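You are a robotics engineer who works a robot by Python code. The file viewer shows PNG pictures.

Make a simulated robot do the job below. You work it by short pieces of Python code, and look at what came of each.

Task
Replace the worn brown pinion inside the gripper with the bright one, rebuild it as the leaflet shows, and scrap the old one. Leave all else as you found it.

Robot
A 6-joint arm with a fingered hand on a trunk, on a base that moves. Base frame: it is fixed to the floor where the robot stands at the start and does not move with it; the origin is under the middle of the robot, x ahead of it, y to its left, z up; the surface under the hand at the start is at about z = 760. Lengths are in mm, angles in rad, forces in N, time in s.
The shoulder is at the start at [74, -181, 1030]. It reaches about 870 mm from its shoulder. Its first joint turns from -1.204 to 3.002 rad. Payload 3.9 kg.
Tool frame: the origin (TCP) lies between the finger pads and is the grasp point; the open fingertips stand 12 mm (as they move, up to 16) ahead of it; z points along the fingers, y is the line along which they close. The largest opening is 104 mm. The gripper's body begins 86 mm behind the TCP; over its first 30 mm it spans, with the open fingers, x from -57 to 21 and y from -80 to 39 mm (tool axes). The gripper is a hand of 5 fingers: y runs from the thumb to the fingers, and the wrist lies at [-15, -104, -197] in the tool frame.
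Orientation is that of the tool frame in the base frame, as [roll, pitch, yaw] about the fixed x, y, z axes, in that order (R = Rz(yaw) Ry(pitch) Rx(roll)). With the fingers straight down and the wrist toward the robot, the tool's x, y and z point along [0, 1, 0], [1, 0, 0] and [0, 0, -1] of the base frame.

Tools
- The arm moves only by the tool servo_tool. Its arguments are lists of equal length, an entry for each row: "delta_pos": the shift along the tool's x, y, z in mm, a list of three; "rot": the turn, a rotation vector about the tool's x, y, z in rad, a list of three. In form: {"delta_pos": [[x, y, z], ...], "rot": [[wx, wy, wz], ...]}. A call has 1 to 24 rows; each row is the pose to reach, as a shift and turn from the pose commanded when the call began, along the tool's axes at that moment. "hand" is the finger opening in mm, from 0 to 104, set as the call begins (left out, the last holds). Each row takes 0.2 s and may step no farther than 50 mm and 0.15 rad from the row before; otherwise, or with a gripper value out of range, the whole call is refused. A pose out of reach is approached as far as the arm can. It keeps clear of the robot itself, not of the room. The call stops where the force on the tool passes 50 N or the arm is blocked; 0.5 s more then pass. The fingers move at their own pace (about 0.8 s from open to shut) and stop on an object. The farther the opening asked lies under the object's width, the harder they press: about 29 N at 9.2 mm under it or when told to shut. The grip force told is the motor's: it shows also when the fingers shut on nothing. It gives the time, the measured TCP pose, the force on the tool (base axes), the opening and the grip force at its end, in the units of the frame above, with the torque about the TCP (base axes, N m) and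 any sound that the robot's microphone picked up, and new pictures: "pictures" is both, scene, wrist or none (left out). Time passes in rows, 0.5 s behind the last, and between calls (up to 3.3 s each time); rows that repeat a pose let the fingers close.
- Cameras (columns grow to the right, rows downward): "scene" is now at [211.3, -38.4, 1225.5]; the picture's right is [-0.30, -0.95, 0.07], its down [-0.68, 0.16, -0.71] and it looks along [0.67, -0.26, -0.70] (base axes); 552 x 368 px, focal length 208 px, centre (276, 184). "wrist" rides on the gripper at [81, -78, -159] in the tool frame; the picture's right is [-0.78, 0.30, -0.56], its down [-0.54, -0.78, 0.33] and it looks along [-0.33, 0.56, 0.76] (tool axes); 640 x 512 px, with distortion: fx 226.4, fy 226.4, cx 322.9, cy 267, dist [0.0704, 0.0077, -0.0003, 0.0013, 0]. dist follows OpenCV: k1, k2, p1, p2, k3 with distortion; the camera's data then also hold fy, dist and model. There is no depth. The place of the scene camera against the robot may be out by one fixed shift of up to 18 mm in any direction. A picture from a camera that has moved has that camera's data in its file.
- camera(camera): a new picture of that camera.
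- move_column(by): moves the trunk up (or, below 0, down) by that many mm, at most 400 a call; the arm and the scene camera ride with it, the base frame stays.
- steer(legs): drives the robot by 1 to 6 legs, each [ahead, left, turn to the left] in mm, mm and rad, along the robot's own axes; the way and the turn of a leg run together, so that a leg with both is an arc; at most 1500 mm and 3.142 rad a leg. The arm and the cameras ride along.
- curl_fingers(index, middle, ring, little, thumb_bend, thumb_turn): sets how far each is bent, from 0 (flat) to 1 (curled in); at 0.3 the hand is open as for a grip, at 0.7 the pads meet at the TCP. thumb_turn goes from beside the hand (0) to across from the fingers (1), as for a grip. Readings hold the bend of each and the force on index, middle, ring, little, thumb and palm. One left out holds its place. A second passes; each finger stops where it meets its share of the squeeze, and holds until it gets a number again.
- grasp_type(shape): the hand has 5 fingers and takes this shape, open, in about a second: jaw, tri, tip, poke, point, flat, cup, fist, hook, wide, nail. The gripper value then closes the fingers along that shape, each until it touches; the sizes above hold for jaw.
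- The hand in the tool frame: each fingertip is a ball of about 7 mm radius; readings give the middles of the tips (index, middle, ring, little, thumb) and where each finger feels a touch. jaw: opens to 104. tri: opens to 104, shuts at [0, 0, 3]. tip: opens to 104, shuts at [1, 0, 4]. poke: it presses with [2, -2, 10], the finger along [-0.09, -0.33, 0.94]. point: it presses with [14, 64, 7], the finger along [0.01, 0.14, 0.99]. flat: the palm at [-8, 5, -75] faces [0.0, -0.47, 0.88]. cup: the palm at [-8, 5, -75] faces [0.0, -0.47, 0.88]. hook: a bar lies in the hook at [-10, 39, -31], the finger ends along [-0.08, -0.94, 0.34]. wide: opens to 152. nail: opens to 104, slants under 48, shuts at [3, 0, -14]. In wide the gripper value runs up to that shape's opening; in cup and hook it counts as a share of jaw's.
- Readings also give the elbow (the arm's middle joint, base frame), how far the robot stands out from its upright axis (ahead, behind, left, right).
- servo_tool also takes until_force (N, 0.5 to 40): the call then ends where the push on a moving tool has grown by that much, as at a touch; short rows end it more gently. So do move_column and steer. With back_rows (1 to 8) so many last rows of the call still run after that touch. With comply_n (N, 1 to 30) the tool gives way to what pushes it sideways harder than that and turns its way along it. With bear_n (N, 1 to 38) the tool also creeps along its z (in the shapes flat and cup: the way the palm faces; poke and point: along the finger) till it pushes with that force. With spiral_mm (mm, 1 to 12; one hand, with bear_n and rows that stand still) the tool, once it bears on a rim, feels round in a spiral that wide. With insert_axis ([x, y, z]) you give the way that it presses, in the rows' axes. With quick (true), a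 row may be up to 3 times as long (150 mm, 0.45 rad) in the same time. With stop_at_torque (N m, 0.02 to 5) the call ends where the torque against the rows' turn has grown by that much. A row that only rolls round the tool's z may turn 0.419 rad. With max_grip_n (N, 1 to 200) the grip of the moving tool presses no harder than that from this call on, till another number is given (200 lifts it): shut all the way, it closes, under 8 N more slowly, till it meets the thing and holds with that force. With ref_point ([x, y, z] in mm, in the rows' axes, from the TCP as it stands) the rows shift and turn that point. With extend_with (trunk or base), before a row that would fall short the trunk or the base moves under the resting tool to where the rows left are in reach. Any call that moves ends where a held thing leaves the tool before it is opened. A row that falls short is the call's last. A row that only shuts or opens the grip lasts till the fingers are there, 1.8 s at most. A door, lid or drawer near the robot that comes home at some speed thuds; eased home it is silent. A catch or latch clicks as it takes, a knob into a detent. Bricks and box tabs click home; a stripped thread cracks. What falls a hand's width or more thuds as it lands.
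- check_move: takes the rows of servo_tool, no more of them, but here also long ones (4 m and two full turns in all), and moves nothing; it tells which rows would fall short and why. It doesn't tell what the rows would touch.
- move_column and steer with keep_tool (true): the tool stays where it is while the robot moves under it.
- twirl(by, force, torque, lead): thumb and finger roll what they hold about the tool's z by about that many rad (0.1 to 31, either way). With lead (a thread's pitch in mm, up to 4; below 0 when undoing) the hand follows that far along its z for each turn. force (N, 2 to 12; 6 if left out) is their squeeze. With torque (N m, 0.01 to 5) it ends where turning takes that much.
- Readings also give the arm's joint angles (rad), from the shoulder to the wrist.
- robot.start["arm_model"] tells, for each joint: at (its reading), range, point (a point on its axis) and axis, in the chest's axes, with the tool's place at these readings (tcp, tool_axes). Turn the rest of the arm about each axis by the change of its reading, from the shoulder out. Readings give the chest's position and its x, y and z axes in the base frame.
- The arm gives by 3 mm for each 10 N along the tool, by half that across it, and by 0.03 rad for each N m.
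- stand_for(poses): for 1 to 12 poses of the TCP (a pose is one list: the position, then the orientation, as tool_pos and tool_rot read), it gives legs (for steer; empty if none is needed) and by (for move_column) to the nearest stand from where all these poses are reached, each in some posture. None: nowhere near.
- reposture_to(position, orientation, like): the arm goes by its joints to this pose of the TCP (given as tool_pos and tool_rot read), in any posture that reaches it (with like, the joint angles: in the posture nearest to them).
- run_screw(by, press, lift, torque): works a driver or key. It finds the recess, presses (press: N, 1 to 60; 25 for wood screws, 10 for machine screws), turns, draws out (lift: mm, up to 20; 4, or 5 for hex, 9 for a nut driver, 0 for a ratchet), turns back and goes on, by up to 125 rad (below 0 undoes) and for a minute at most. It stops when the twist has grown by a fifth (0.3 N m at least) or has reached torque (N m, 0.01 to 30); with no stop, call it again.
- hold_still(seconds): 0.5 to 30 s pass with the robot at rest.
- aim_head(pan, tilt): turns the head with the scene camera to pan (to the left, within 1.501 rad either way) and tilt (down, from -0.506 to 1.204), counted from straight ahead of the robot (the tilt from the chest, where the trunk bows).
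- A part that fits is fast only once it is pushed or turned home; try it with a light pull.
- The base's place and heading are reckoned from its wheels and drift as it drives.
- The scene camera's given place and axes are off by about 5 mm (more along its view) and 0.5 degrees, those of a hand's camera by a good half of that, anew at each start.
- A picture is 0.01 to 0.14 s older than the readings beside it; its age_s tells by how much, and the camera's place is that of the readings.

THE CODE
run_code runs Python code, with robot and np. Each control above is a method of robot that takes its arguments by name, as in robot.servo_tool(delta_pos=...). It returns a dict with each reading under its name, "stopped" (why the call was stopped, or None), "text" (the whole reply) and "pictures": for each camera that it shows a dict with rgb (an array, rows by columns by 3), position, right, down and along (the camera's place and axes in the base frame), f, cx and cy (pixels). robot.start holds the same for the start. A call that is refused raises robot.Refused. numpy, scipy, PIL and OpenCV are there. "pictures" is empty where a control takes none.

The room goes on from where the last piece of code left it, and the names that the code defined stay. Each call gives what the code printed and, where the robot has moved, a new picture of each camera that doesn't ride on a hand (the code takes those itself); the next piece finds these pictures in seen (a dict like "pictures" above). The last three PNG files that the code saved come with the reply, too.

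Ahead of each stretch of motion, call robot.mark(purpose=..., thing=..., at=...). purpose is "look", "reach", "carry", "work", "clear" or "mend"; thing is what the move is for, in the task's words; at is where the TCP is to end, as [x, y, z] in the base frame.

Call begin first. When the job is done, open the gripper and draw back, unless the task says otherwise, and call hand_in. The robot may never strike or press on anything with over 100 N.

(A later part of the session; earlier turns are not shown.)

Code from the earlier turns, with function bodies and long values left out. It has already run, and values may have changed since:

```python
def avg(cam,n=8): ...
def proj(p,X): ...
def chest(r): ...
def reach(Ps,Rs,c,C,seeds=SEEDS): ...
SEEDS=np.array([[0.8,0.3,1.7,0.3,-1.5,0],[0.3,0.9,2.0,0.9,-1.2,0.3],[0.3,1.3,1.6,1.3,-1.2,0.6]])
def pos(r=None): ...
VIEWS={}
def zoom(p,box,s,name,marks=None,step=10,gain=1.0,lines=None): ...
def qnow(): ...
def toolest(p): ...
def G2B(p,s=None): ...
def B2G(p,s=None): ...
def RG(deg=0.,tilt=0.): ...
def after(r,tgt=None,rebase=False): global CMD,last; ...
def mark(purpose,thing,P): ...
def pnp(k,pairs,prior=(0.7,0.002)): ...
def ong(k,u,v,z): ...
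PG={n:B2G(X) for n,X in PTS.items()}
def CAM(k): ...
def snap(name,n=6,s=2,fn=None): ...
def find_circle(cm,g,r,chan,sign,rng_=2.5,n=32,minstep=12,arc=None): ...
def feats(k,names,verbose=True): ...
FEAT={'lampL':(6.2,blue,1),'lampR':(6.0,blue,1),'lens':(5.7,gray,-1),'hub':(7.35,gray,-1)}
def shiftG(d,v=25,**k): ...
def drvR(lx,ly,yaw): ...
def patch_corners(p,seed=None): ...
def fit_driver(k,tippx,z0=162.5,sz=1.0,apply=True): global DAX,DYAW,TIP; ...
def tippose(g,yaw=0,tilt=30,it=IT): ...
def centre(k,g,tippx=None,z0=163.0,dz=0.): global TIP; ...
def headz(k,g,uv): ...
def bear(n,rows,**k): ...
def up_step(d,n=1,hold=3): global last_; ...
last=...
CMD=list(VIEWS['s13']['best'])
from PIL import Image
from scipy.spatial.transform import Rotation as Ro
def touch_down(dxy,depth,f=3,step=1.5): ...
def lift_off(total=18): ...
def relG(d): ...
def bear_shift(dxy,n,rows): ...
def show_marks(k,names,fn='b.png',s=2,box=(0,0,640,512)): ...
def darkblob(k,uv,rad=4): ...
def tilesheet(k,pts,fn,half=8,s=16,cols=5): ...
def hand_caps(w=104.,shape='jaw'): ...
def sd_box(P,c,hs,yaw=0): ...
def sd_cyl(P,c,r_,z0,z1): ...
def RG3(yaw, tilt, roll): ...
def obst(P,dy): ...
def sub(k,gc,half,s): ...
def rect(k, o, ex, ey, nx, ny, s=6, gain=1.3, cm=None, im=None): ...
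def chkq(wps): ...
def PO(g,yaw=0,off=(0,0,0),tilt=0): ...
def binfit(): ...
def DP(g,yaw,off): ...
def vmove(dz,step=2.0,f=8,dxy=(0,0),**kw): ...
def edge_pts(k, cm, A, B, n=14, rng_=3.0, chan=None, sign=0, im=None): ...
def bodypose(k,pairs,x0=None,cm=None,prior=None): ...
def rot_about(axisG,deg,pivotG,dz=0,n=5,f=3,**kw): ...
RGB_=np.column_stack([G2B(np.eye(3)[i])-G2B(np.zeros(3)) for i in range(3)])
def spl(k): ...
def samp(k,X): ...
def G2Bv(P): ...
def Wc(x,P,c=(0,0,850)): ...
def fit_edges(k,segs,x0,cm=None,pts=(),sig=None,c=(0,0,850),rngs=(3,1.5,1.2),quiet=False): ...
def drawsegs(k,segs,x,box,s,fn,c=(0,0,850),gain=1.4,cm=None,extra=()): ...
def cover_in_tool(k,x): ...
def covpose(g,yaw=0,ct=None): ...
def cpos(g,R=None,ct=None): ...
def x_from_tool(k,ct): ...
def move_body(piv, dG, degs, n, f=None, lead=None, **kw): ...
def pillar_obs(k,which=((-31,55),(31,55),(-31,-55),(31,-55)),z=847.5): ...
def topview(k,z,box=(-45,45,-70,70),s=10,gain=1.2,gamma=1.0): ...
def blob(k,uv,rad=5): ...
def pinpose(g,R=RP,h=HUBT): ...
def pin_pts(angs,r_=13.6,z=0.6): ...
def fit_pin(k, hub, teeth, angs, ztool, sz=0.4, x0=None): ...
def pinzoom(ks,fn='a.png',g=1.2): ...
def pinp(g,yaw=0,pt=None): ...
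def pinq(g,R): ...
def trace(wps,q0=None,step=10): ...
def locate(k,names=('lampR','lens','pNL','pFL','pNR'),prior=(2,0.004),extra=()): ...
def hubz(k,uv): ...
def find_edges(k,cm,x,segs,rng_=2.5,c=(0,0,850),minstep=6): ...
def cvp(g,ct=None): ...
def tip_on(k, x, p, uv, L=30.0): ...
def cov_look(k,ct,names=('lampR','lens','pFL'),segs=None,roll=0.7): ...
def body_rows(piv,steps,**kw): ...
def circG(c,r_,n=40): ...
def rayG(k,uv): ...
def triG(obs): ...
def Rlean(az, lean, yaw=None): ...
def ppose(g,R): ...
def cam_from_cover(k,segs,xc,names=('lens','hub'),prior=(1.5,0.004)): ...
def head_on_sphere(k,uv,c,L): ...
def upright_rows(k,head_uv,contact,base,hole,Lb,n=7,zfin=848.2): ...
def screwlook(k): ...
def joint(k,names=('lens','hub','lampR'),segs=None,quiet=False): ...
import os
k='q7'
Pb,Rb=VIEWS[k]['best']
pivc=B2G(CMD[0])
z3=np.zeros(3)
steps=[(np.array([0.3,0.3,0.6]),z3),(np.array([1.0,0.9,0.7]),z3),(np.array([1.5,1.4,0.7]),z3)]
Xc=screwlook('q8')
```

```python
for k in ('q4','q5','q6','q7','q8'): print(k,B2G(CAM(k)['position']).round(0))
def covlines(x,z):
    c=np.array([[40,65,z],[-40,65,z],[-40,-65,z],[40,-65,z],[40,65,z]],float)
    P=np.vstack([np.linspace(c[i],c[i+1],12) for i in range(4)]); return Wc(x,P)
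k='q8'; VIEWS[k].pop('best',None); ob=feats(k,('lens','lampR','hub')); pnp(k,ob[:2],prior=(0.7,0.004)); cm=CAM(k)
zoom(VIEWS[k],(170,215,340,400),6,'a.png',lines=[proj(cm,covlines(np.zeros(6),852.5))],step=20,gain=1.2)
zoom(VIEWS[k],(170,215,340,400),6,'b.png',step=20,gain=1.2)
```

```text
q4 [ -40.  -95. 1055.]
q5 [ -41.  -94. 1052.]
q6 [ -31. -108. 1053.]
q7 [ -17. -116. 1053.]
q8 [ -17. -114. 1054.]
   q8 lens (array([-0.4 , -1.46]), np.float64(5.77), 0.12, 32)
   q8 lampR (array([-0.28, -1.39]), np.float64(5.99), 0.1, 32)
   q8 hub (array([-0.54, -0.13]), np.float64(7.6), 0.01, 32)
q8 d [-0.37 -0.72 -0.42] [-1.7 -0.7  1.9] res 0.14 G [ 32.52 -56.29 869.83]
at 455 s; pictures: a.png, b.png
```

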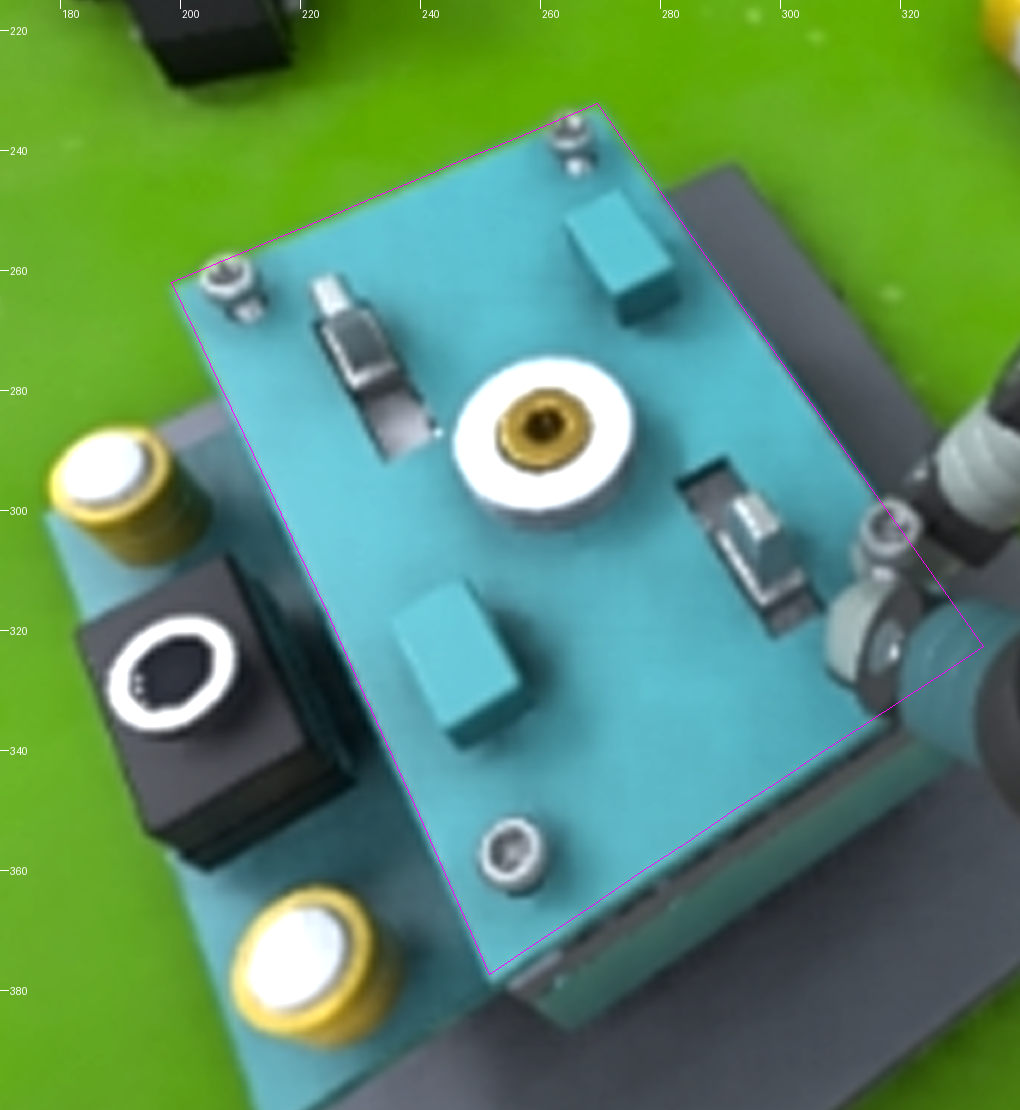

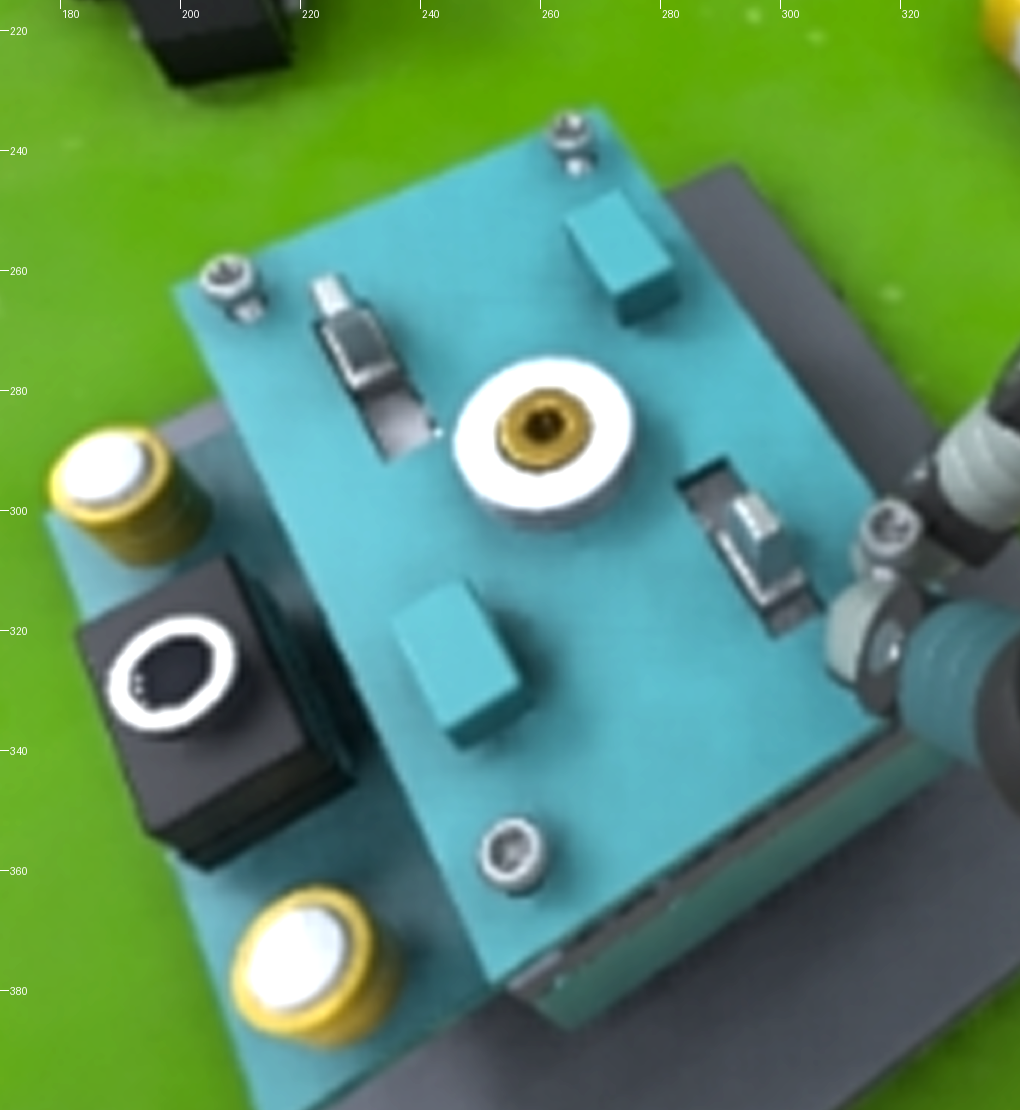

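```python
SEGT=[((40,58,852.5),(40,-25,852.5),16),((20,65,852.5),(-20,65,852.5),10),((-40,62,852.5),(-40,28,852.5),10),((-40,20,852.5),(-40,-15,852.5),8),((-30,-65,847.5),(20,-65,847.5),8)]
for k in ('q4','q5','q6','q7','q8'): 
    x=joint(k,names=('lens','lampR'),segs=SEGT[:4])
    cm=CAM(k); f=find_circle(cm,PG['hub'],*FEAT['hub']); fl=find_circle(cm,PG['lampL'],*FEAT['lampL'])
    print('     hub',ong(k,*f[0],PG['hub'][2]).round(2),'lampL',ong(k,*fl[0],PG['lampL'][2]).round(2))
```

```text
q4 d [-0.53  0.19 -0.64] [-0.1 -0.4  1.3] res 0.1 G [ 35.36 -57.84 872.03]
q4 TCP [ 35.41 -57.75 872.39] vs reading [-0.51  0.18 -0.27] cover [ 0.5  -0.83] 0.96 FR [ 32.42 -55.3 ] rms 0.07 [-0.01  0.16  0.   -0.13]
     hub [ -0.16  -0.71 862.23] lampL [-62.27  44.77 839.38]
q5 d [ 0.19 -0.47 -0.92] [-0.3 -0.4  0.4] res 0.07 G [ 34.26 -57.52 869.39]
q5 TCP [ 34.26 -57.48 869.56] vs reading [ 0.28 -0.39 -0.75] cover [ 0.54 -0.93] 0.89 FR [ 32.39 -55.45] rms 0.08 [ 0.03  0.1  -0.03 -0.08]
     hub [  0.13  -0.79 862.23] lampL [-62.23  44.93 839.38]
q6 d [ 0.07 -0.49 -0.66] [-0.2 -0.3  0.5] res 0.05 G [ 31.53 -57.98 869.57]
q6 TCP [ 31.55 -57.97 869.73] vs reading [ 0.18 -0.45 -0.5 ] cover [ 0.05 -1.2 ] 0.45 FR [ 31.49 -55.95] rms 0.08 [ 0.01  0.08 -0.02 -0.07]
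     hub [ -0.49  -1.02 862.23] lampL [-62.2   45.37 839.38]
q7 d [ 0.06 -0.24 -1.04] [-0.4 -0.4  0.4] res 0.1 G [ 31.83 -58.64 868.16]
q7 TCP [ 31.77 -58.48 867.88] vs reading [ 0.05 -0.07 -1.32] cover [-0.64 -1.33] -0.09 FR [ 30.27 -56.38] rms 0.07 [ 0.02  0.08 -0.02 -0.06]
     hub [ -1.    -1.14 862.23] lampL [-62.32  45.46 839.38]
q8 d [-0.51 -0.74 -0.98] [-0.5 -0.2  0.2] res 0.06 G [ 32.38 -56.34 869.27]
q8 TCP [ 32.31 -56.23 869.01] vs reading [-0.43 -0.72 -1.24] cover [-0.5  -1.39] -0.03 FR [ 30.48 -56.41] rms 0.07 [ 0.03  0.04 -0.03 -0.03]
     hub [ -0.87  -1.08 862.23] lampL [-62.13  45.49 839.38]
at 455 s; pictures: none, as the robot has not moved
```

```python
pivc=B2G(CMD[0]+CMD[1]@np.array([1.2,-0.8,3.6]))
d=np.array([0.42,0.91,0]); rv=np.cross([0,0,1.],-d)*4
S_=[(0.3,-0.7,0.1),(0.6,-1.2,0.3),(1.0,-1.4,0.5),(1.4,-1.6,0.7),(1.8,-1.8,0.9),(2.2,-2.0,1),(2.5,-2.3,1),(2.5,-2.7,1)]
steps=[(d*a+np.array([0,0,z]),rv*f) for a,z,f in S_]
mark('mend','far-right screw',CMD[0]+RGB_@steps[-1][0])
r=body_rows(pivc,steps,until_force=4.5)
snap('q9',6); x=joint('q9',names=('lens','lampR'),segs=SEGT[:4])
def showscrew(k):
    cm=CAM(k); Pb,Rb=VIEWS[k]['best']
    Xc=B2G(Pb+Rb@np.array([1.2,-0.8,3.6])); print('   pinch',Xc.round(1),last['fingertips'][0],last['fingertips'][4],last.get('touch'))
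    u=proj(cm,[G2B(np.array([31.,-55.,882.5])),G2B(np.array([31.,-55.,852.5])),G2B(Xc)])
    zoom(VIEWS[k],(280,275,360,345),12,'a.png',marks=u,gain=1.4); return Xc
Xc=showscrew('q9')
```

```text
t457.1 G[ 33.7 -54.6 866.1] err [-1.3 -0.3 -1.1] [-2.  2.  2.] F[-0.4  0.4  0.6] M[-0.   -0.03  0.01] w0.1 gf2.7 ff[3.9, 0.1, 0.0, 0.0, 4.2, 0.0]
   extra: {'touch': [[1.7, 0.6, 4.2], None, None, None, [1.1, -3.2, 2.8]]}
q9 d [-0.14 -0.03 -0.46] [-0.1 -0.3  0.9] res 0.07 G [ 33.73 -54.57 866.38]
q9 TCP [ 33.72 -54.36 866.21] vs reading [-0.14  0.16 -0.63] cover [-0.68 -0.21] 0.51 FR [ 30.81 -54.93] rms 0.07 [-0.05  0.03  0.04 -0.02]
   pinch [ 31.3 -52.5 863.9] [1.6, 5.1, 4.0] [-0.2, -8.4, 3.5] [[1.7, 0.6, 4.2], None, None, None, [1.1, -3.2, 2.8]]
at 457 s; pictures: scene, a.png
```

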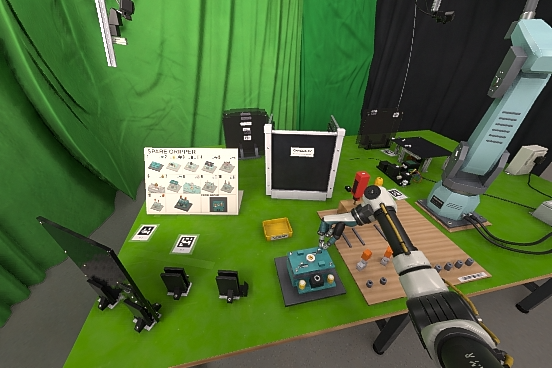

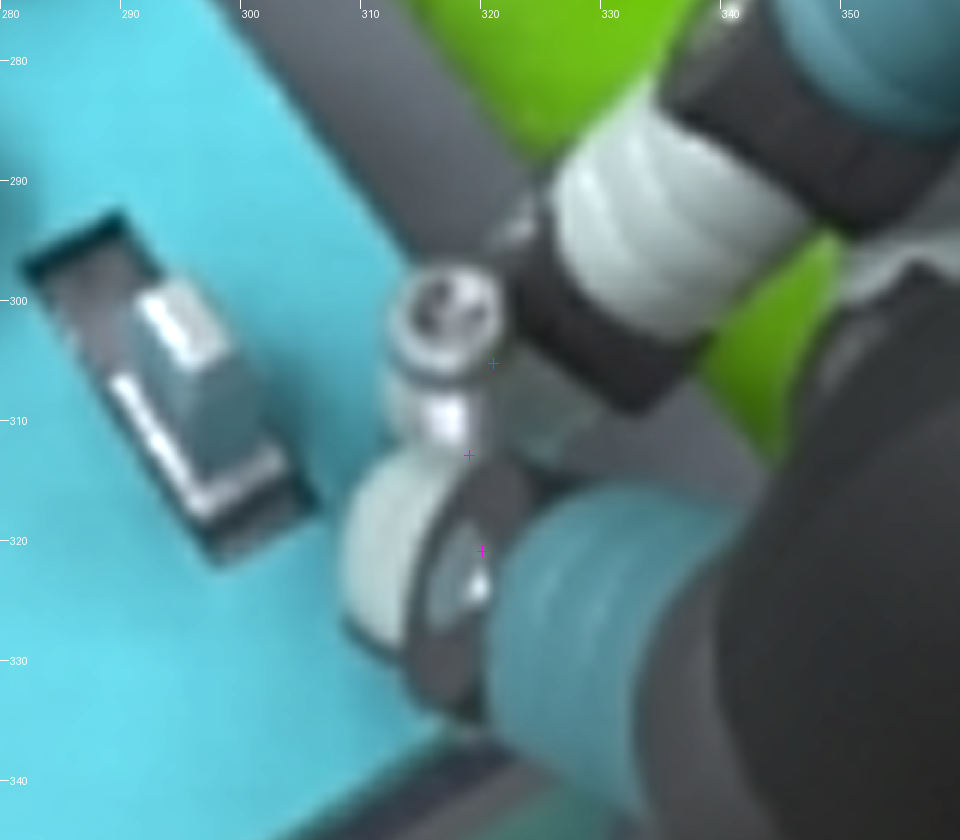

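```python
for z in (877,879.5,882.3): print(ong('q9',317.5,301.0,z).round(1))
Pb,Rb=VIEWS['q9']['best']
print([B2G(Pb+Rb@np.array(t)).round(1) for t in (last['touch'][0],last['touch'][4],last['fingertips'][0],last['fingertips'][4],[1.6,5.1,12.9],[0,-8.4,12.5])])
Pb2,Rb2=toolest(VIEWS['q2']); print(B2G(Pb2+Rb2@np.array([2.8,-20,12.5])),B2G(Pb2+Rb2@np.array([0.7,-16.7,2.4])))
print(RGB_.T@Rb)
```

```text
[ 32.4 -47.7 877. ]
[ 31.6 -48.8 879.5]
[ 30.7 -50.1 882.3]
[array([ 31.9, -51. , 863.7]), array([ 29.7, -54.4, 864.4]), array([ 35.5, -48.3, 864. ]), array([ 26.1, -58.1, 862.9]), array([ 32.5, -44.2, 856.7]), array([ 23. , -53.9, 855.6])]
[ 10.31847416 -61.04223624 852.74964626] [ 11.09742268 -57.57262768 862.98024036]
[[-0.53111292  0.77897252 -0.33334798]
 [ 0.63086791  0.6261877   0.45814259]
 [ 0.5656189   0.0330269  -0.82400515]]
at 457 s; pictures: none, as the robot has not moved
```

```python
pivc=B2G(CMD[0]+CMD[1]@np.array([1.2,-0.8,3.6])); print(B2G(CMD[0]))
d=np.array([-0.1,-1.0,0]); rv=np.cross([0,0,1.],d)*3
# the commanded pose lies (1.3,0.3,1.1) off the reading of the last call; go from the mean of both
base=np.array([-0.6,0,-0.5])
S_=[(0.5,0.0,0.2),(1.2,0.1,0.5),(1.9,0.2,0.8),(2.6,0.2,1),(2.6,0.2,1),(2.6,0.2,1),(2.6,0.2,1)]
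steps=[(base*min(1,a)+d*a+np.array([0,0,z]),rv*f) for a,z,f in S_]
mark('mend','far-right screw',CMD[0]+RGB_@steps[-1][0])
r=body_rows(pivc,steps,until_force=5)
print([l for l in r['text'].split('\n') if 'mean' in l])
snap('q10',6); x=joint('q10',names=('lens','lampR'),segs=SEGT[:4])
Xc=showscrew('q10')
```

```text
[ 34.96539082 -54.3182522  867.15567661]
t458.6 G[ 31.8 -57.5 866. ] err [-2.3 -0.4 -0.8] [ 3. -1.  2.] F[-0.7  0.4  0.9] M[ 0.01 -0.01  0.  ] w0.1 gf3.2 ff[4.1, 0.0, 0.0, 0.0, 4.8, 0.0]
   extra: {'mean force': [0.04, 0.16, 0.98], 'touch': [[0.7, 1.8, 3.4], None, None, None, [-0.5, -4.2, 4.1]]}
['mean force: [0.04, 0.16, 0.98]']
q10 d [ 0.26 -0.17 -0.73] [-0.2 -0.5  1.1] res 0.09 G [ 33.   -57.56 866.16]
q10 TCP [ 33.08 -57.5  866.42] vs reading [ 0.37 -0.05 -0.47] cover [-0.65 -0.18] 0.64 FR [ 30.97 -54.83] rms 0.07 [-0.02  0.12  0.02 -0.1 ]
   pinch [ 30.6 -55.5 864.2] [1.6, 5.1, 4.0] [0.2, -8.2, 4.2] [[0.7, 1.8, 3.4], None, None, None, [-0.5, -4.2, 4.1]]
at 459 s; pictures: scene, a.png
```

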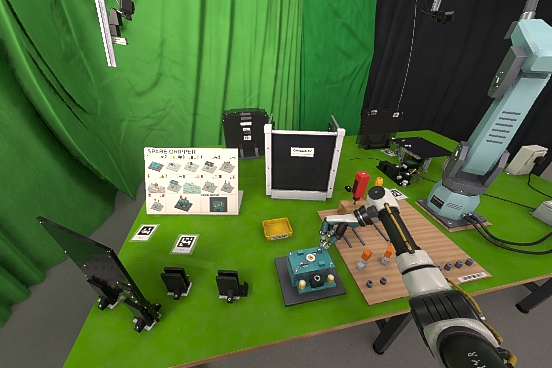

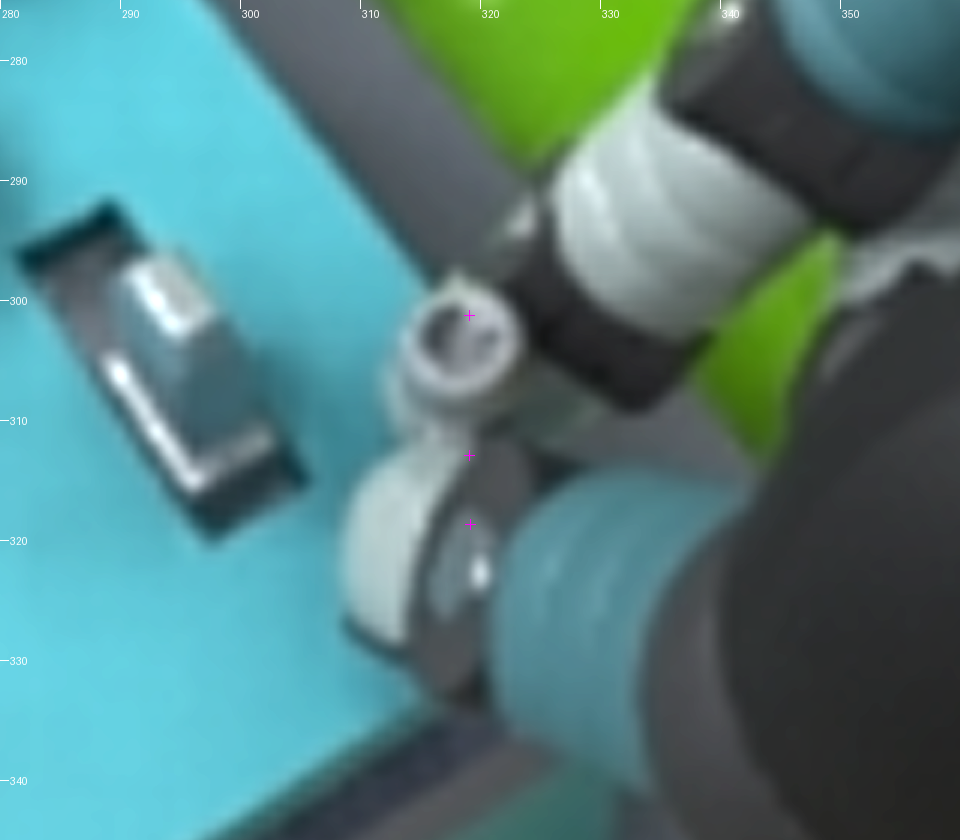

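```python
P0=pos(last); R1=CMD[1].copy(); CMD[0]=G2Bv(np.array([33.0,-57.3,866.6]))
mark('clear','far-right screw',CMD[0]+np.array([0,0,34]))
z3=np.zeros(3)
steps=[(np.array([0,0,z]),z3) for z in (0.6,1.0,1.5,4,12,24,34)]
CMD[0]=P0+RGB_@np.array([0.6,0,0.3])
r=body_rows(B2G(CMD[0]),steps,hand=18)
snap('q11',6); x=joint('q11',names=('lens','lampR'),segs=SEGT[:4])
zoom(VIEWS['q11'],(190,215,360,400),6,'a.png',step=20,gain=1.2,marks=proj(CAM('q11'),[G2B(np.array([a,b,861.])) for a in (31,-31) for b in (55,-55)]))
Ss=avg('scene'); u=np.ravel(proj(Ss,G2B(np.array([0,0,860.]))))
zoom(Ss,(u[0]-35,u[1]-35,u[0]+35,u[1]+25),14,'b.png')
```

```text
t461.5 G[ 32.9 -56.8 900.1] err [ 0.5  0.6 -0.2] [ 3. -1.  2.] F[-0.2 -0.5  0. ] M[ 0.02 -0.01 -0.04] w19.9 gf0.0 ff[0.0, 0.0, 0.0, 0.0, 0.0, 0.0]
q11 d [ 0.19 -0.17 -1.03] [-0.4 -0.5  1. ] res 0.14 G [ 33.3  -57.41 900.45]
q11 TCP [ 33.24 -57.04 900.07] vs reading [ 0.16  0.24 -1.41] cover [-0.67 -0.12] 0.56 FR [ 30.86 -54.81] rms 0.08 [-0.03  0.1   0.03 -0.09]
at 462 s; pictures: scene, a.png, b.png
```

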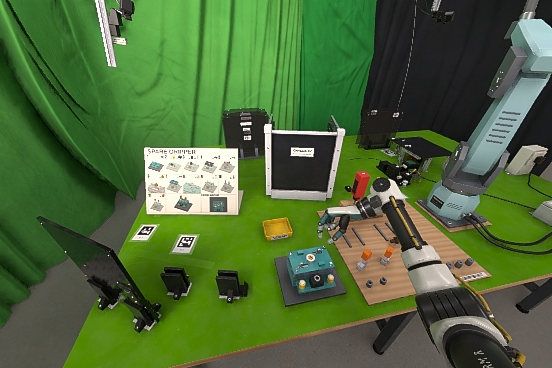

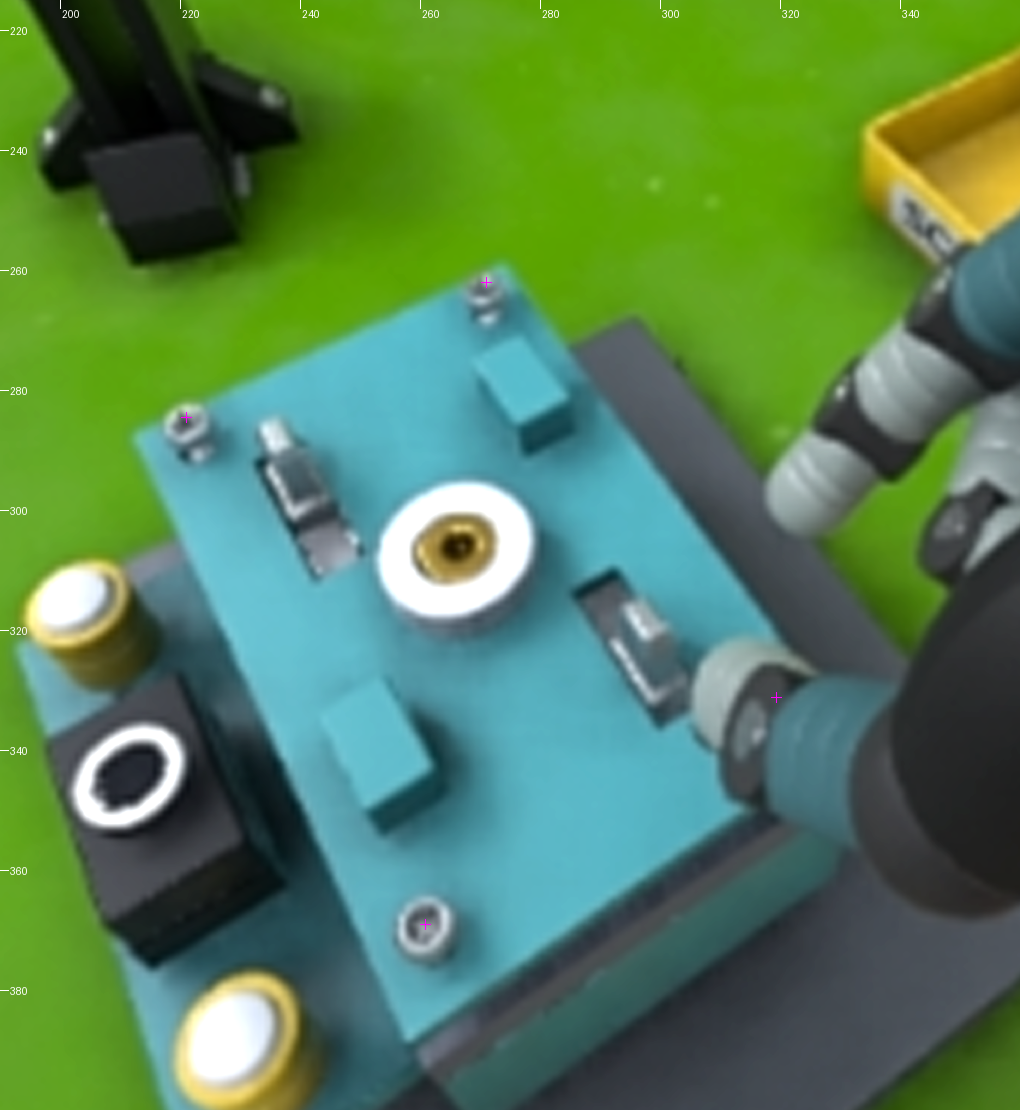

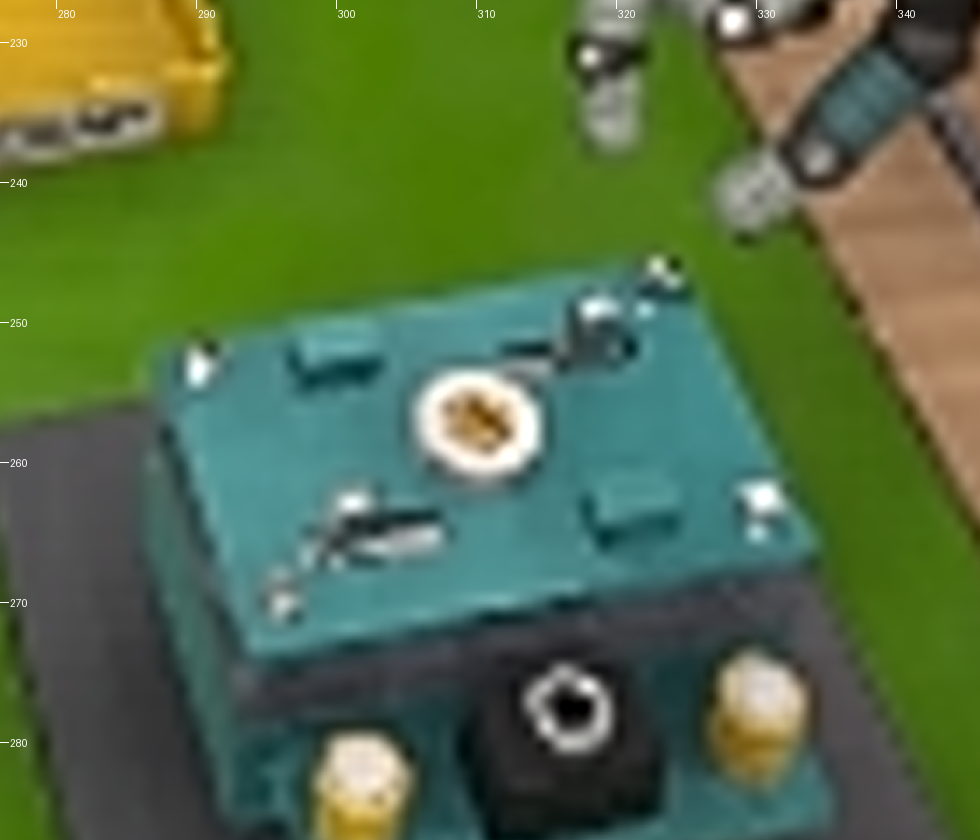

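```python
im=[np.array(zoom(VIEWS[k],(0,0,640,512),1,None,step=100)) for k in ('b1','b2','r3','r4')]
Image.fromarray(np.vstack([np.hstack(im[:2]),np.hstack(im[2:])])).save('a.png')
```

```text
at 462 s; pictures: a.png
```

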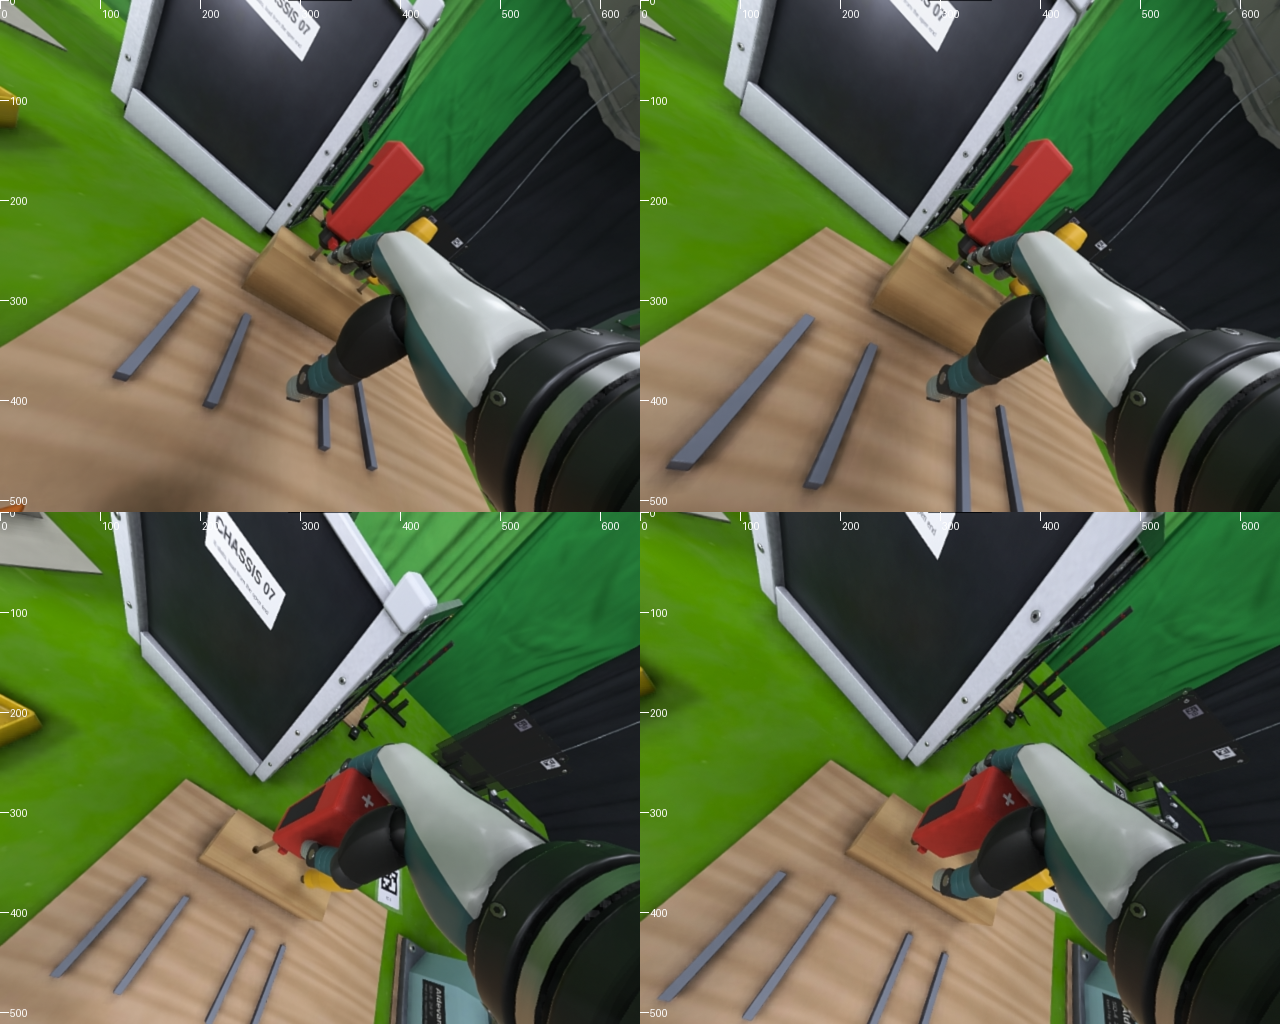

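```python
c_,C_=chest(last); print(c_,B2G(c_))
hd=-0.097; dB=np.array([368.6-307.7,134.9-249.0,0])
print('shoulder?',robot.start['arm_model']['joints'][0] if 'joints' in robot.start['arm_model'] else list(robot.start['arm_model'].keys()))
for k in ('d5','d6','d7','b1','b2','r4'):
    p=VIEWS[k]; print(k,[kk for kk in p.keys()][:20]); break
```

```text
[ 290.6  251.4 1217.5] [-514.78316693  222.82858352 1217.5       ]
shoulder? ['at', 'range', 'point', 'axis', 'slides', 'tcp', 'tool_axes']
d5 ['position', 'right', 'down', 'along', 'f', 'cx', 'cy', 'fy', 'dist', 'model', 'age_s', 'rgb', 'tool', 'base', 'q', 'tips', 'org']
at 462 s; pictures: none, as the robot has not moved
```

```python
np.set_printoptions(suppress=True,linewidth=200)
def RGg(yaw,tilt,roll): return RGB_.T@RG3(yaw,tilt,roll)
res=[]
barz=877.; bary=-292.2
for w in (104,85):
    tips,pts,rad,nm=hand_caps(w)
    for fn in ('index','middle'):
        for yaw in range(-20,31,5):
            for tilt in range(-10,46,5):
                for roll in range(35,91,5):
                    Rg=RGg(yaw,tilt,roll); cl=1e9
                    for gx in (262.,):
                        T=np.array([gx,bary,barz-1.5]); P=T-Rg@tips[fn]
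                        X=P+pts@Rg.T; D=obst(X,0)
                        own=(np.linalg.norm(pts-tips[fn],axis=1)<12)
                        for kk,dd in D.items():
                            c=(dd-rad); 
                            if kk in('drv','nose'): c=c+own*3
                            cl=min(cl,c.min())
                    if cl>2: res.append((w,fn,yaw,tilt,roll,cl,P))
print(len(res))
Ps=np.array([G2Bv(r[6]+np.array([18,0,0])) for r in res]); Rs=np.array([RG3(*r[2:5]) for r in res])
out={}
for dz in (0,-60,-120):
    Q,e=reach(Ps,Rs,c_+dB+np.array([0,0,dz]),C_,seeds=np.vstack([qnow(),SEEDS[:3]])); out[dz]=(Q,e)
    ok=np.where(e<1)[0]; print('dz',dz,len(ok))
    for i in sorted(ok,key=lambda i:-res[i][5])[:14]: print('  ',res[i][:5],round(res[i][5],1),Q[i].round(2))
print(robot.start['arm_model']['range'])
```

```text
1236
dz 0 821
   (104, 'index', -15, 35, 90) 6.2 [ 1.07  0.1   0.18 -1.27 -1.19 -0.24]
   (104, 'index', -10, 35, 80) 6.2 [ 1.    0.11  0.41 -1.07 -1.21 -0.39]
   (104, 'index', -10, 35, 85) 6.2 [ 0.95  0.11  0.46 -1.14 -1.18 -0.41]
   (104, 'index', -10, 35, 90) 6.2 [ 0.9   0.11  0.51 -1.2  -1.16 -0.43]
   (104, 'index', -10, 40, 80) 6.2 [ 1.11  0.11  0.22 -1.06 -1.2  -0.4 ]
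   (104, 'index', -10, 40, 85) 6.2 [ 1.02  0.11  0.35 -1.11 -1.19 -0.46]
   (104, 'index', -10, 40, 90) 6.2 [ 0.96  0.1   0.43 -1.16 -1.17 -0.5 ]
   (104, 'index', -10, 45, 85) 6.2 [ 1.17  0.11  0.08 -1.12 -1.16 -0.44]
   (104, 'index', -10, 45, 90) 6.2 [ 1.03  0.1   0.32 -1.14 -1.18 -0.55]
   (104, 'index', -5, 35, 75) 6.2 [ 0.94  0.12  0.58 -0.95 -1.21 -0.51]
   (104, 'index', -5, 35, 80) 6.2 [ 0.89  0.12  0.63 -1.01 -1.18 -0.53]
   (104, 'index', -5, 35, 85) 6.2 [ 0.84  0.12  0.66 -1.08 -1.14 -0.54]
   (104, 'index', -5, 35, 90) 6.2 [ 0.8   0.12  0.69 -1.15 -1.1  -0.55]
   (104, 'index', -5, 40, 65) 6.2 [ 1.23  0.14  0.12 -0.86 -1.19 -0.4 ]
dz -60 943
   (104, 'index', -20, 35, 90) 6.2 [ 1.16  0.09  0.19 -1.23 -1.3  -0.32]
   (104, 'index', -15, 35, 85) 6.2 [ 1.05  0.1   0.47 -1.11 -1.31 -0.48]
   (104, 'index', -15, 35, 90) 6.2 [ 0.99  0.1   0.53 -1.17 -1.28 -0.51]
   (104, 'index', -15, 40, 80) 6.2 [ 1.25  0.11  0.16 -1.05 -1.31 -0.42]
   (104, 'index', -15, 40, 85) 6.2 [ 1.13  0.1   0.33 -1.09 -1.32 -0.51]
   (104, 'index', -15, 40, 90) 6.2 [ 1.06  0.1   0.44 -1.14 -1.3  -0.57]
   (104, 'index', -15, 45, 90) 6.2 [ 1.14  0.1   0.3  -1.11 -1.3  -0.61]
   (104, 'index', -10, 35, 80) 6.2 [ 0.99  0.11  0.63 -1.01 -1.31 -0.58]
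   (104, 'index', -10, 35, 85) 6.2 [ 0.94  0.11  0.68 -1.07 -1.28 -0.61]
   (104, 'index', -10, 35, 90) 6.2 [ 0.89  0.11  0.72 -1.13 -1.24 -0.63]
   (104, 'index', -10, 40, 70) 6.2 [ 1.23  0.13  0.28 -0.89 -1.34 -0.5 ]
   (104, 'index', -10, 40, 75) 6.2 [ 1.14  0.12  0.41 -0.94 -1.34 -0.57]
   (104, 'index', -10, 40, 80) 6.2 [ 1.07  0.11  0.51 -0.99 -1.33 -0.62]
   (104, 'index', -10, 40, 85) 6.2 [ 1.    0.11  0.59 -1.04 -1.3  -0.67]
dz -120 991
   (104, 'index', -20, 35, 90) 6.2 [ 1.13  0.09  0.45 -1.18 -1.39 -0.54]
   (104, 'index', -20, 40, 85) 6.2 [ 1.34  0.1   0.1  -1.11 -1.38 -0.46]
   (104, 'index', -20, 40, 90) 6.2 [ 1.21  0.09  0.33 -1.14 -1.4  -0.58]
   (104, 'index', -15, 35, 85) 6.2 [ 1.08  0.1   0.62 -1.08 -1.39 -0.64]
   (104, 'index', -15, 35, 90) 6.2 [ 1.02  0.1   0.68 -1.13 -1.35 -0.68]
   (104, 'index', -15, 40, 75) 6.2 [ 1.33  0.11  0.23 -0.96 -1.42 -0.52]
   (104, 'index', -15, 40, 80) 6.2 [ 1.23  0.11  0.4  -1.01 -1.42 -0.61]
   (104, 'index', -15, 40, 85) 6.2 [ 1.15  0.1   0.51 -1.05 -1.41 -0.68]
   (104, 'index', -15, 40, 90) 6.2 [ 1.08  0.1   0.6  -1.1  -1.38 -0.74]
   (104, 'index', -15, 45, 85) 6.2 [ 1.24  0.1   0.35 -1.04 -1.41 -0.7 ]
   (104, 'index', -15, 45, 90) 6.2 [ 1.15  0.1   0.5  -1.07 -1.39 -0.79]
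   (104, 'index', -10, 35, 80) 6.2 [ 1.04  0.11  0.74 -0.98 -1.39 -0.72]
   (104, 'index', -10, 35, 85) 6.2 [ 0.99  0.11  0.79 -1.03 -1.35 -0.75]
   (104, 'index', -10, 35, 90) 6.2 [ 0.93  0.11  0.84 -1.08 -1.31 -0.79]
[[-1.15192, 2.96706], [-0.40143, 2.56563], [0.0, 0.0], [0.03491, 2.51327], [-2.86234, 2.86234], [-2.00713, 2.00713], [-3.00197, 3.00197]]
at 462 s; pictures: none, as the robot has not moved
```

```python
Q,e=out[0]
cand=[i for i in range(len(res)) if e[i]<1 and res[i][5]>=4 and Q[i][2]>0.5]
ang=lambda i: np.degrees(Ro.from_matrix(RG(0).T@Rs[i]).magnitude())
for i in sorted(cand,key=ang)[:25]:
    wr=B2G(Ps[i]+Rs[i]@np.array([-15,-104,-197.]))
    print(res[i][:5],round(res[i][5],1),round(ang(i)),Q[i].round(2),'wrist',wr.round(0))
```

```text
(104, 'middle', 0, 25, 45) 4.2 51 [ 0.92  0.2   0.83 -0.47 -1.35 -0.43] wrist [ 194. -153. 1076.]
(85, 'middle', 0, 25, 45) 4.2 51 [ 0.96  0.2   0.74 -0.49 -1.3  -0.41] wrist [ 202. -153. 1072.]
(104, 'middle', -5, 30, 45) 4.6 53 [ 1.09  0.18  0.52 -0.54 -1.35 -0.34] wrist [ 224. -147. 1083.]
(104, 'middle', -5, 25, 50) 4.3 55 [ 0.94  0.17  0.73 -0.6  -1.32 -0.34] wrist [ 202. -133. 1064.]
(85, 'middle', -5, 25, 50) 4.3 55 [ 0.99  0.17  0.63 -0.62 -1.28 -0.31] wrist [ 210. -134. 1060.]
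(85, 'index', 5, 30, 45) 4.3 55 [ 1.05  0.22  0.62 -0.45 -1.29 -0.55] wrist [ 214. -171. 1088.]
(85, 'index', 10, 25, 50) 4.6 58 [ 0.86  0.24  0.92 -0.43 -1.24 -0.64] wrist [ 179. -168. 1072.]
(104, 'middle', -10, 25, 55) 4.0 59 [ 0.99  0.14  0.59 -0.73 -1.3  -0.23] wrist [ 212. -115. 1052.]
(104, 'index', 5, 30, 50) 4.4 59 [ 0.95  0.21  0.78 -0.5  -1.31 -0.6 ] wrist [ 199. -159. 1082.]
(85, 'index', 5, 30, 50) 4.8 59 [ 0.99  0.21  0.68 -0.52 -1.27 -0.57] wrist [ 208. -158. 1078.]
(104, 'index', 10, 35, 45) 4.4 60 [ 1.06  0.23  0.63 -0.42 -1.33 -0.69] wrist [ 215. -175. 1097.]
(85, 'index', 10, 30, 50) 5.3 61 [ 0.94  0.22  0.79 -0.46 -1.26 -0.67] wrist [ 196. -165. 1078.]
(85, 'index', 5, 25, 55) 4.1 61 [ 0.86  0.2   0.86 -0.57 -1.22 -0.55] wrist [ 184. -148. 1060.]
(104, 'index', 5, 35, 50) 5.1 62 [ 1.06  0.2   0.6  -0.53 -1.31 -0.61] wrist [ 218. -157. 1088.]
(104, 'index', 0, 30, 55) 4.3 62 [ 0.97  0.18  0.7  -0.62 -1.29 -0.51] wrist [ 205. -140. 1071.]
(85, 'index', 0, 30, 55) 4.3 62 [ 1.01  0.18  0.6  -0.64 -1.25 -0.48] wrist [ 213. -140. 1067.]
(85, 'index', 10, 25, 55) 4.4 63 [ 0.81  0.22  0.95 -0.5  -1.2  -0.65] wrist [ 172. -157. 1060.]
(85, 'index', 15, 30, 50) 4.2 63 [ 0.89  0.24  0.88 -0.39 -1.26 -0.77] wrist [ 185. -173. 1078.]
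(104, 'index', 5, 30, 55) 4.2 63 [ 0.91  0.2   0.82 -0.57 -1.28 -0.62] wrist [ 192. -147. 1071.]
(85, 'index', 5, 30, 55) 5.1 63 [ 0.94  0.19  0.74 -0.58 -1.24 -0.59] wrist [ 200. -147. 1067.]
(104, 'index', 10, 35, 50) 4.1 64 [ 0.99  0.22  0.72 -0.48 -1.31 -0.72] wrist [ 206. -163. 1088.]
(85, 'index', 10, 35, 50) 5.9 64 [ 1.03  0.21  0.62 -0.5  -1.26 -0.69] wrist [ 214. -162. 1082.]
(85, 'index', 20, 35, 45) 4.2 64 [ 0.99  0.25  0.74 -0.33 -1.29 -0.87] wrist [ 203. -185. 1092.]
(104, 'index', 0, 35, 55) 5.3 64 [ 1.07  0.18  0.52 -0.64 -1.29 -0.53] wrist [ 222. -140. 1077.]
(104, 'index', 15, 40, 45) 4.1 65 [ 1.12  0.23  0.52 -0.43 -1.31 -0.79] wrist [ 224. -176. 1100.]
at 462 s; pictures: none, as the robot has not moved
```

```python
mark('reach','electric driver (direction bar)',pos(last)+dB)
r=robot.steer(legs=[[71.7,-107.7,-0.005]]); after(r,None,rebase=True); print(r['robot x, y, heading'],r['chest position'])
snap('u0',6)
r=robot.grasp_type(shape='jaw'); after(r,CMD)
zoom(VIEWS['u0'],(0,0,640,512),2,'a.png',step=50)
```

```text
t463.4 G[ 114.3 -157.3  900.4] F[0.  0.4 0.6] M[-0.04 -0.02 -0.01] w19.9 gf0.1 ff[0.1, 0.1, 0.1, 0.1, 0.1, 0.0]
[369.8, 137.9, -0.1] [352.4, 136.8, 1218.3]
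t464.3 G[ 114.2 -157.5  900. ] err [-0.1 -0.2 -0.4] [2. 1. 1.] F[ 0.4 -0.5  0.2] M[-0.03 -0.02  0.01] w98.4 gf0.1 ff[0.0, 0.0, 0.0, 0.0, 0.1, 0.0]
at 464 s; pictures: scene, a.png
```

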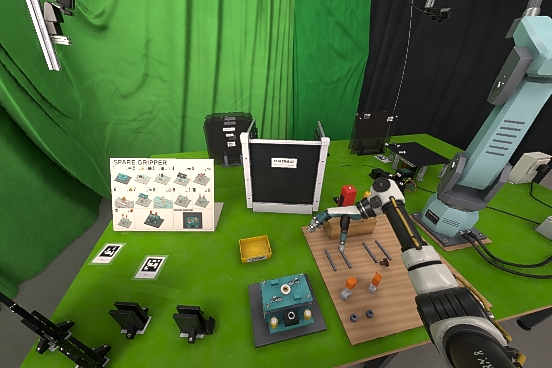

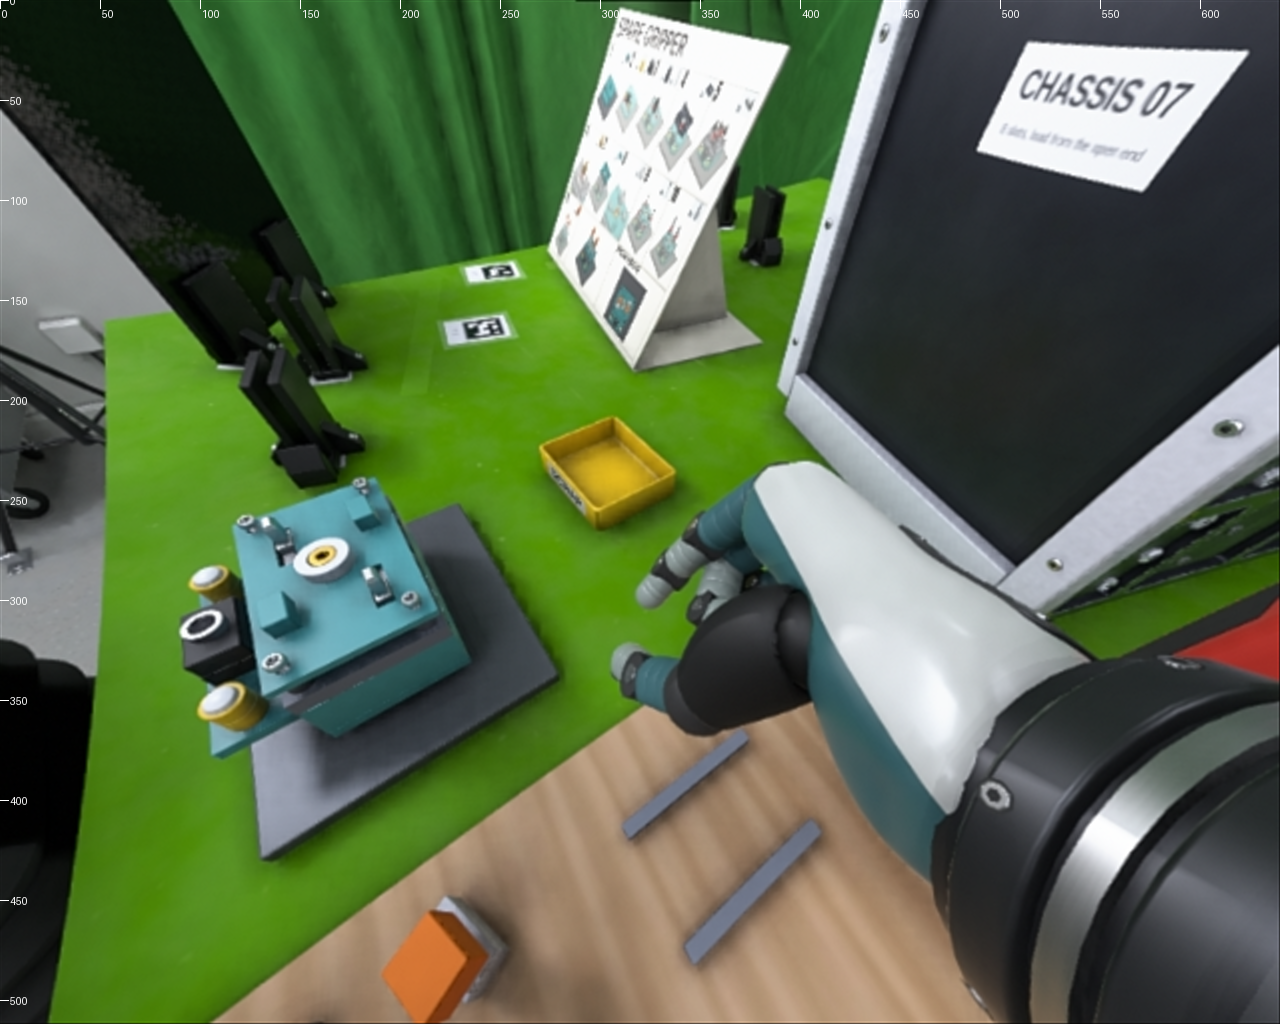

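```python
k='u0'; cm=CAM(k)
pts=[(n,np.ravel(proj(cm,G2B(np.array(g,float))))) for n,g in (('hub',PG['hub']),('lens',PG['lens']),('lampR',PG['lampR']),('lampL',PG['lampL']),('NL',(-31,55,860)),('NR',(-31,-55,860)),('FL',(31,55,860)),('FR',(31,-55,860)))]
tilesheet(k,pts,'a.png',half=12,s=12,cols=4)
ob=feats(k,('hub','lens','lampR','lampL'))
```

```text
u0 hub (array([-1.26, -0.8 ]), np.float64(7.75), 0.09, 32)
   u0 lens (array([-0.36, -1.77]), np.float64(5.61), 0.12, 32)
   u0 lampR (array([-0.75, -2.26]), np.float64(6.19), 0.14, 30)
   u0 lampL (array([-0.69, -1.64]), np.float64(6.1), 0.12, 32)
at 464 s; pictures: a.png
```

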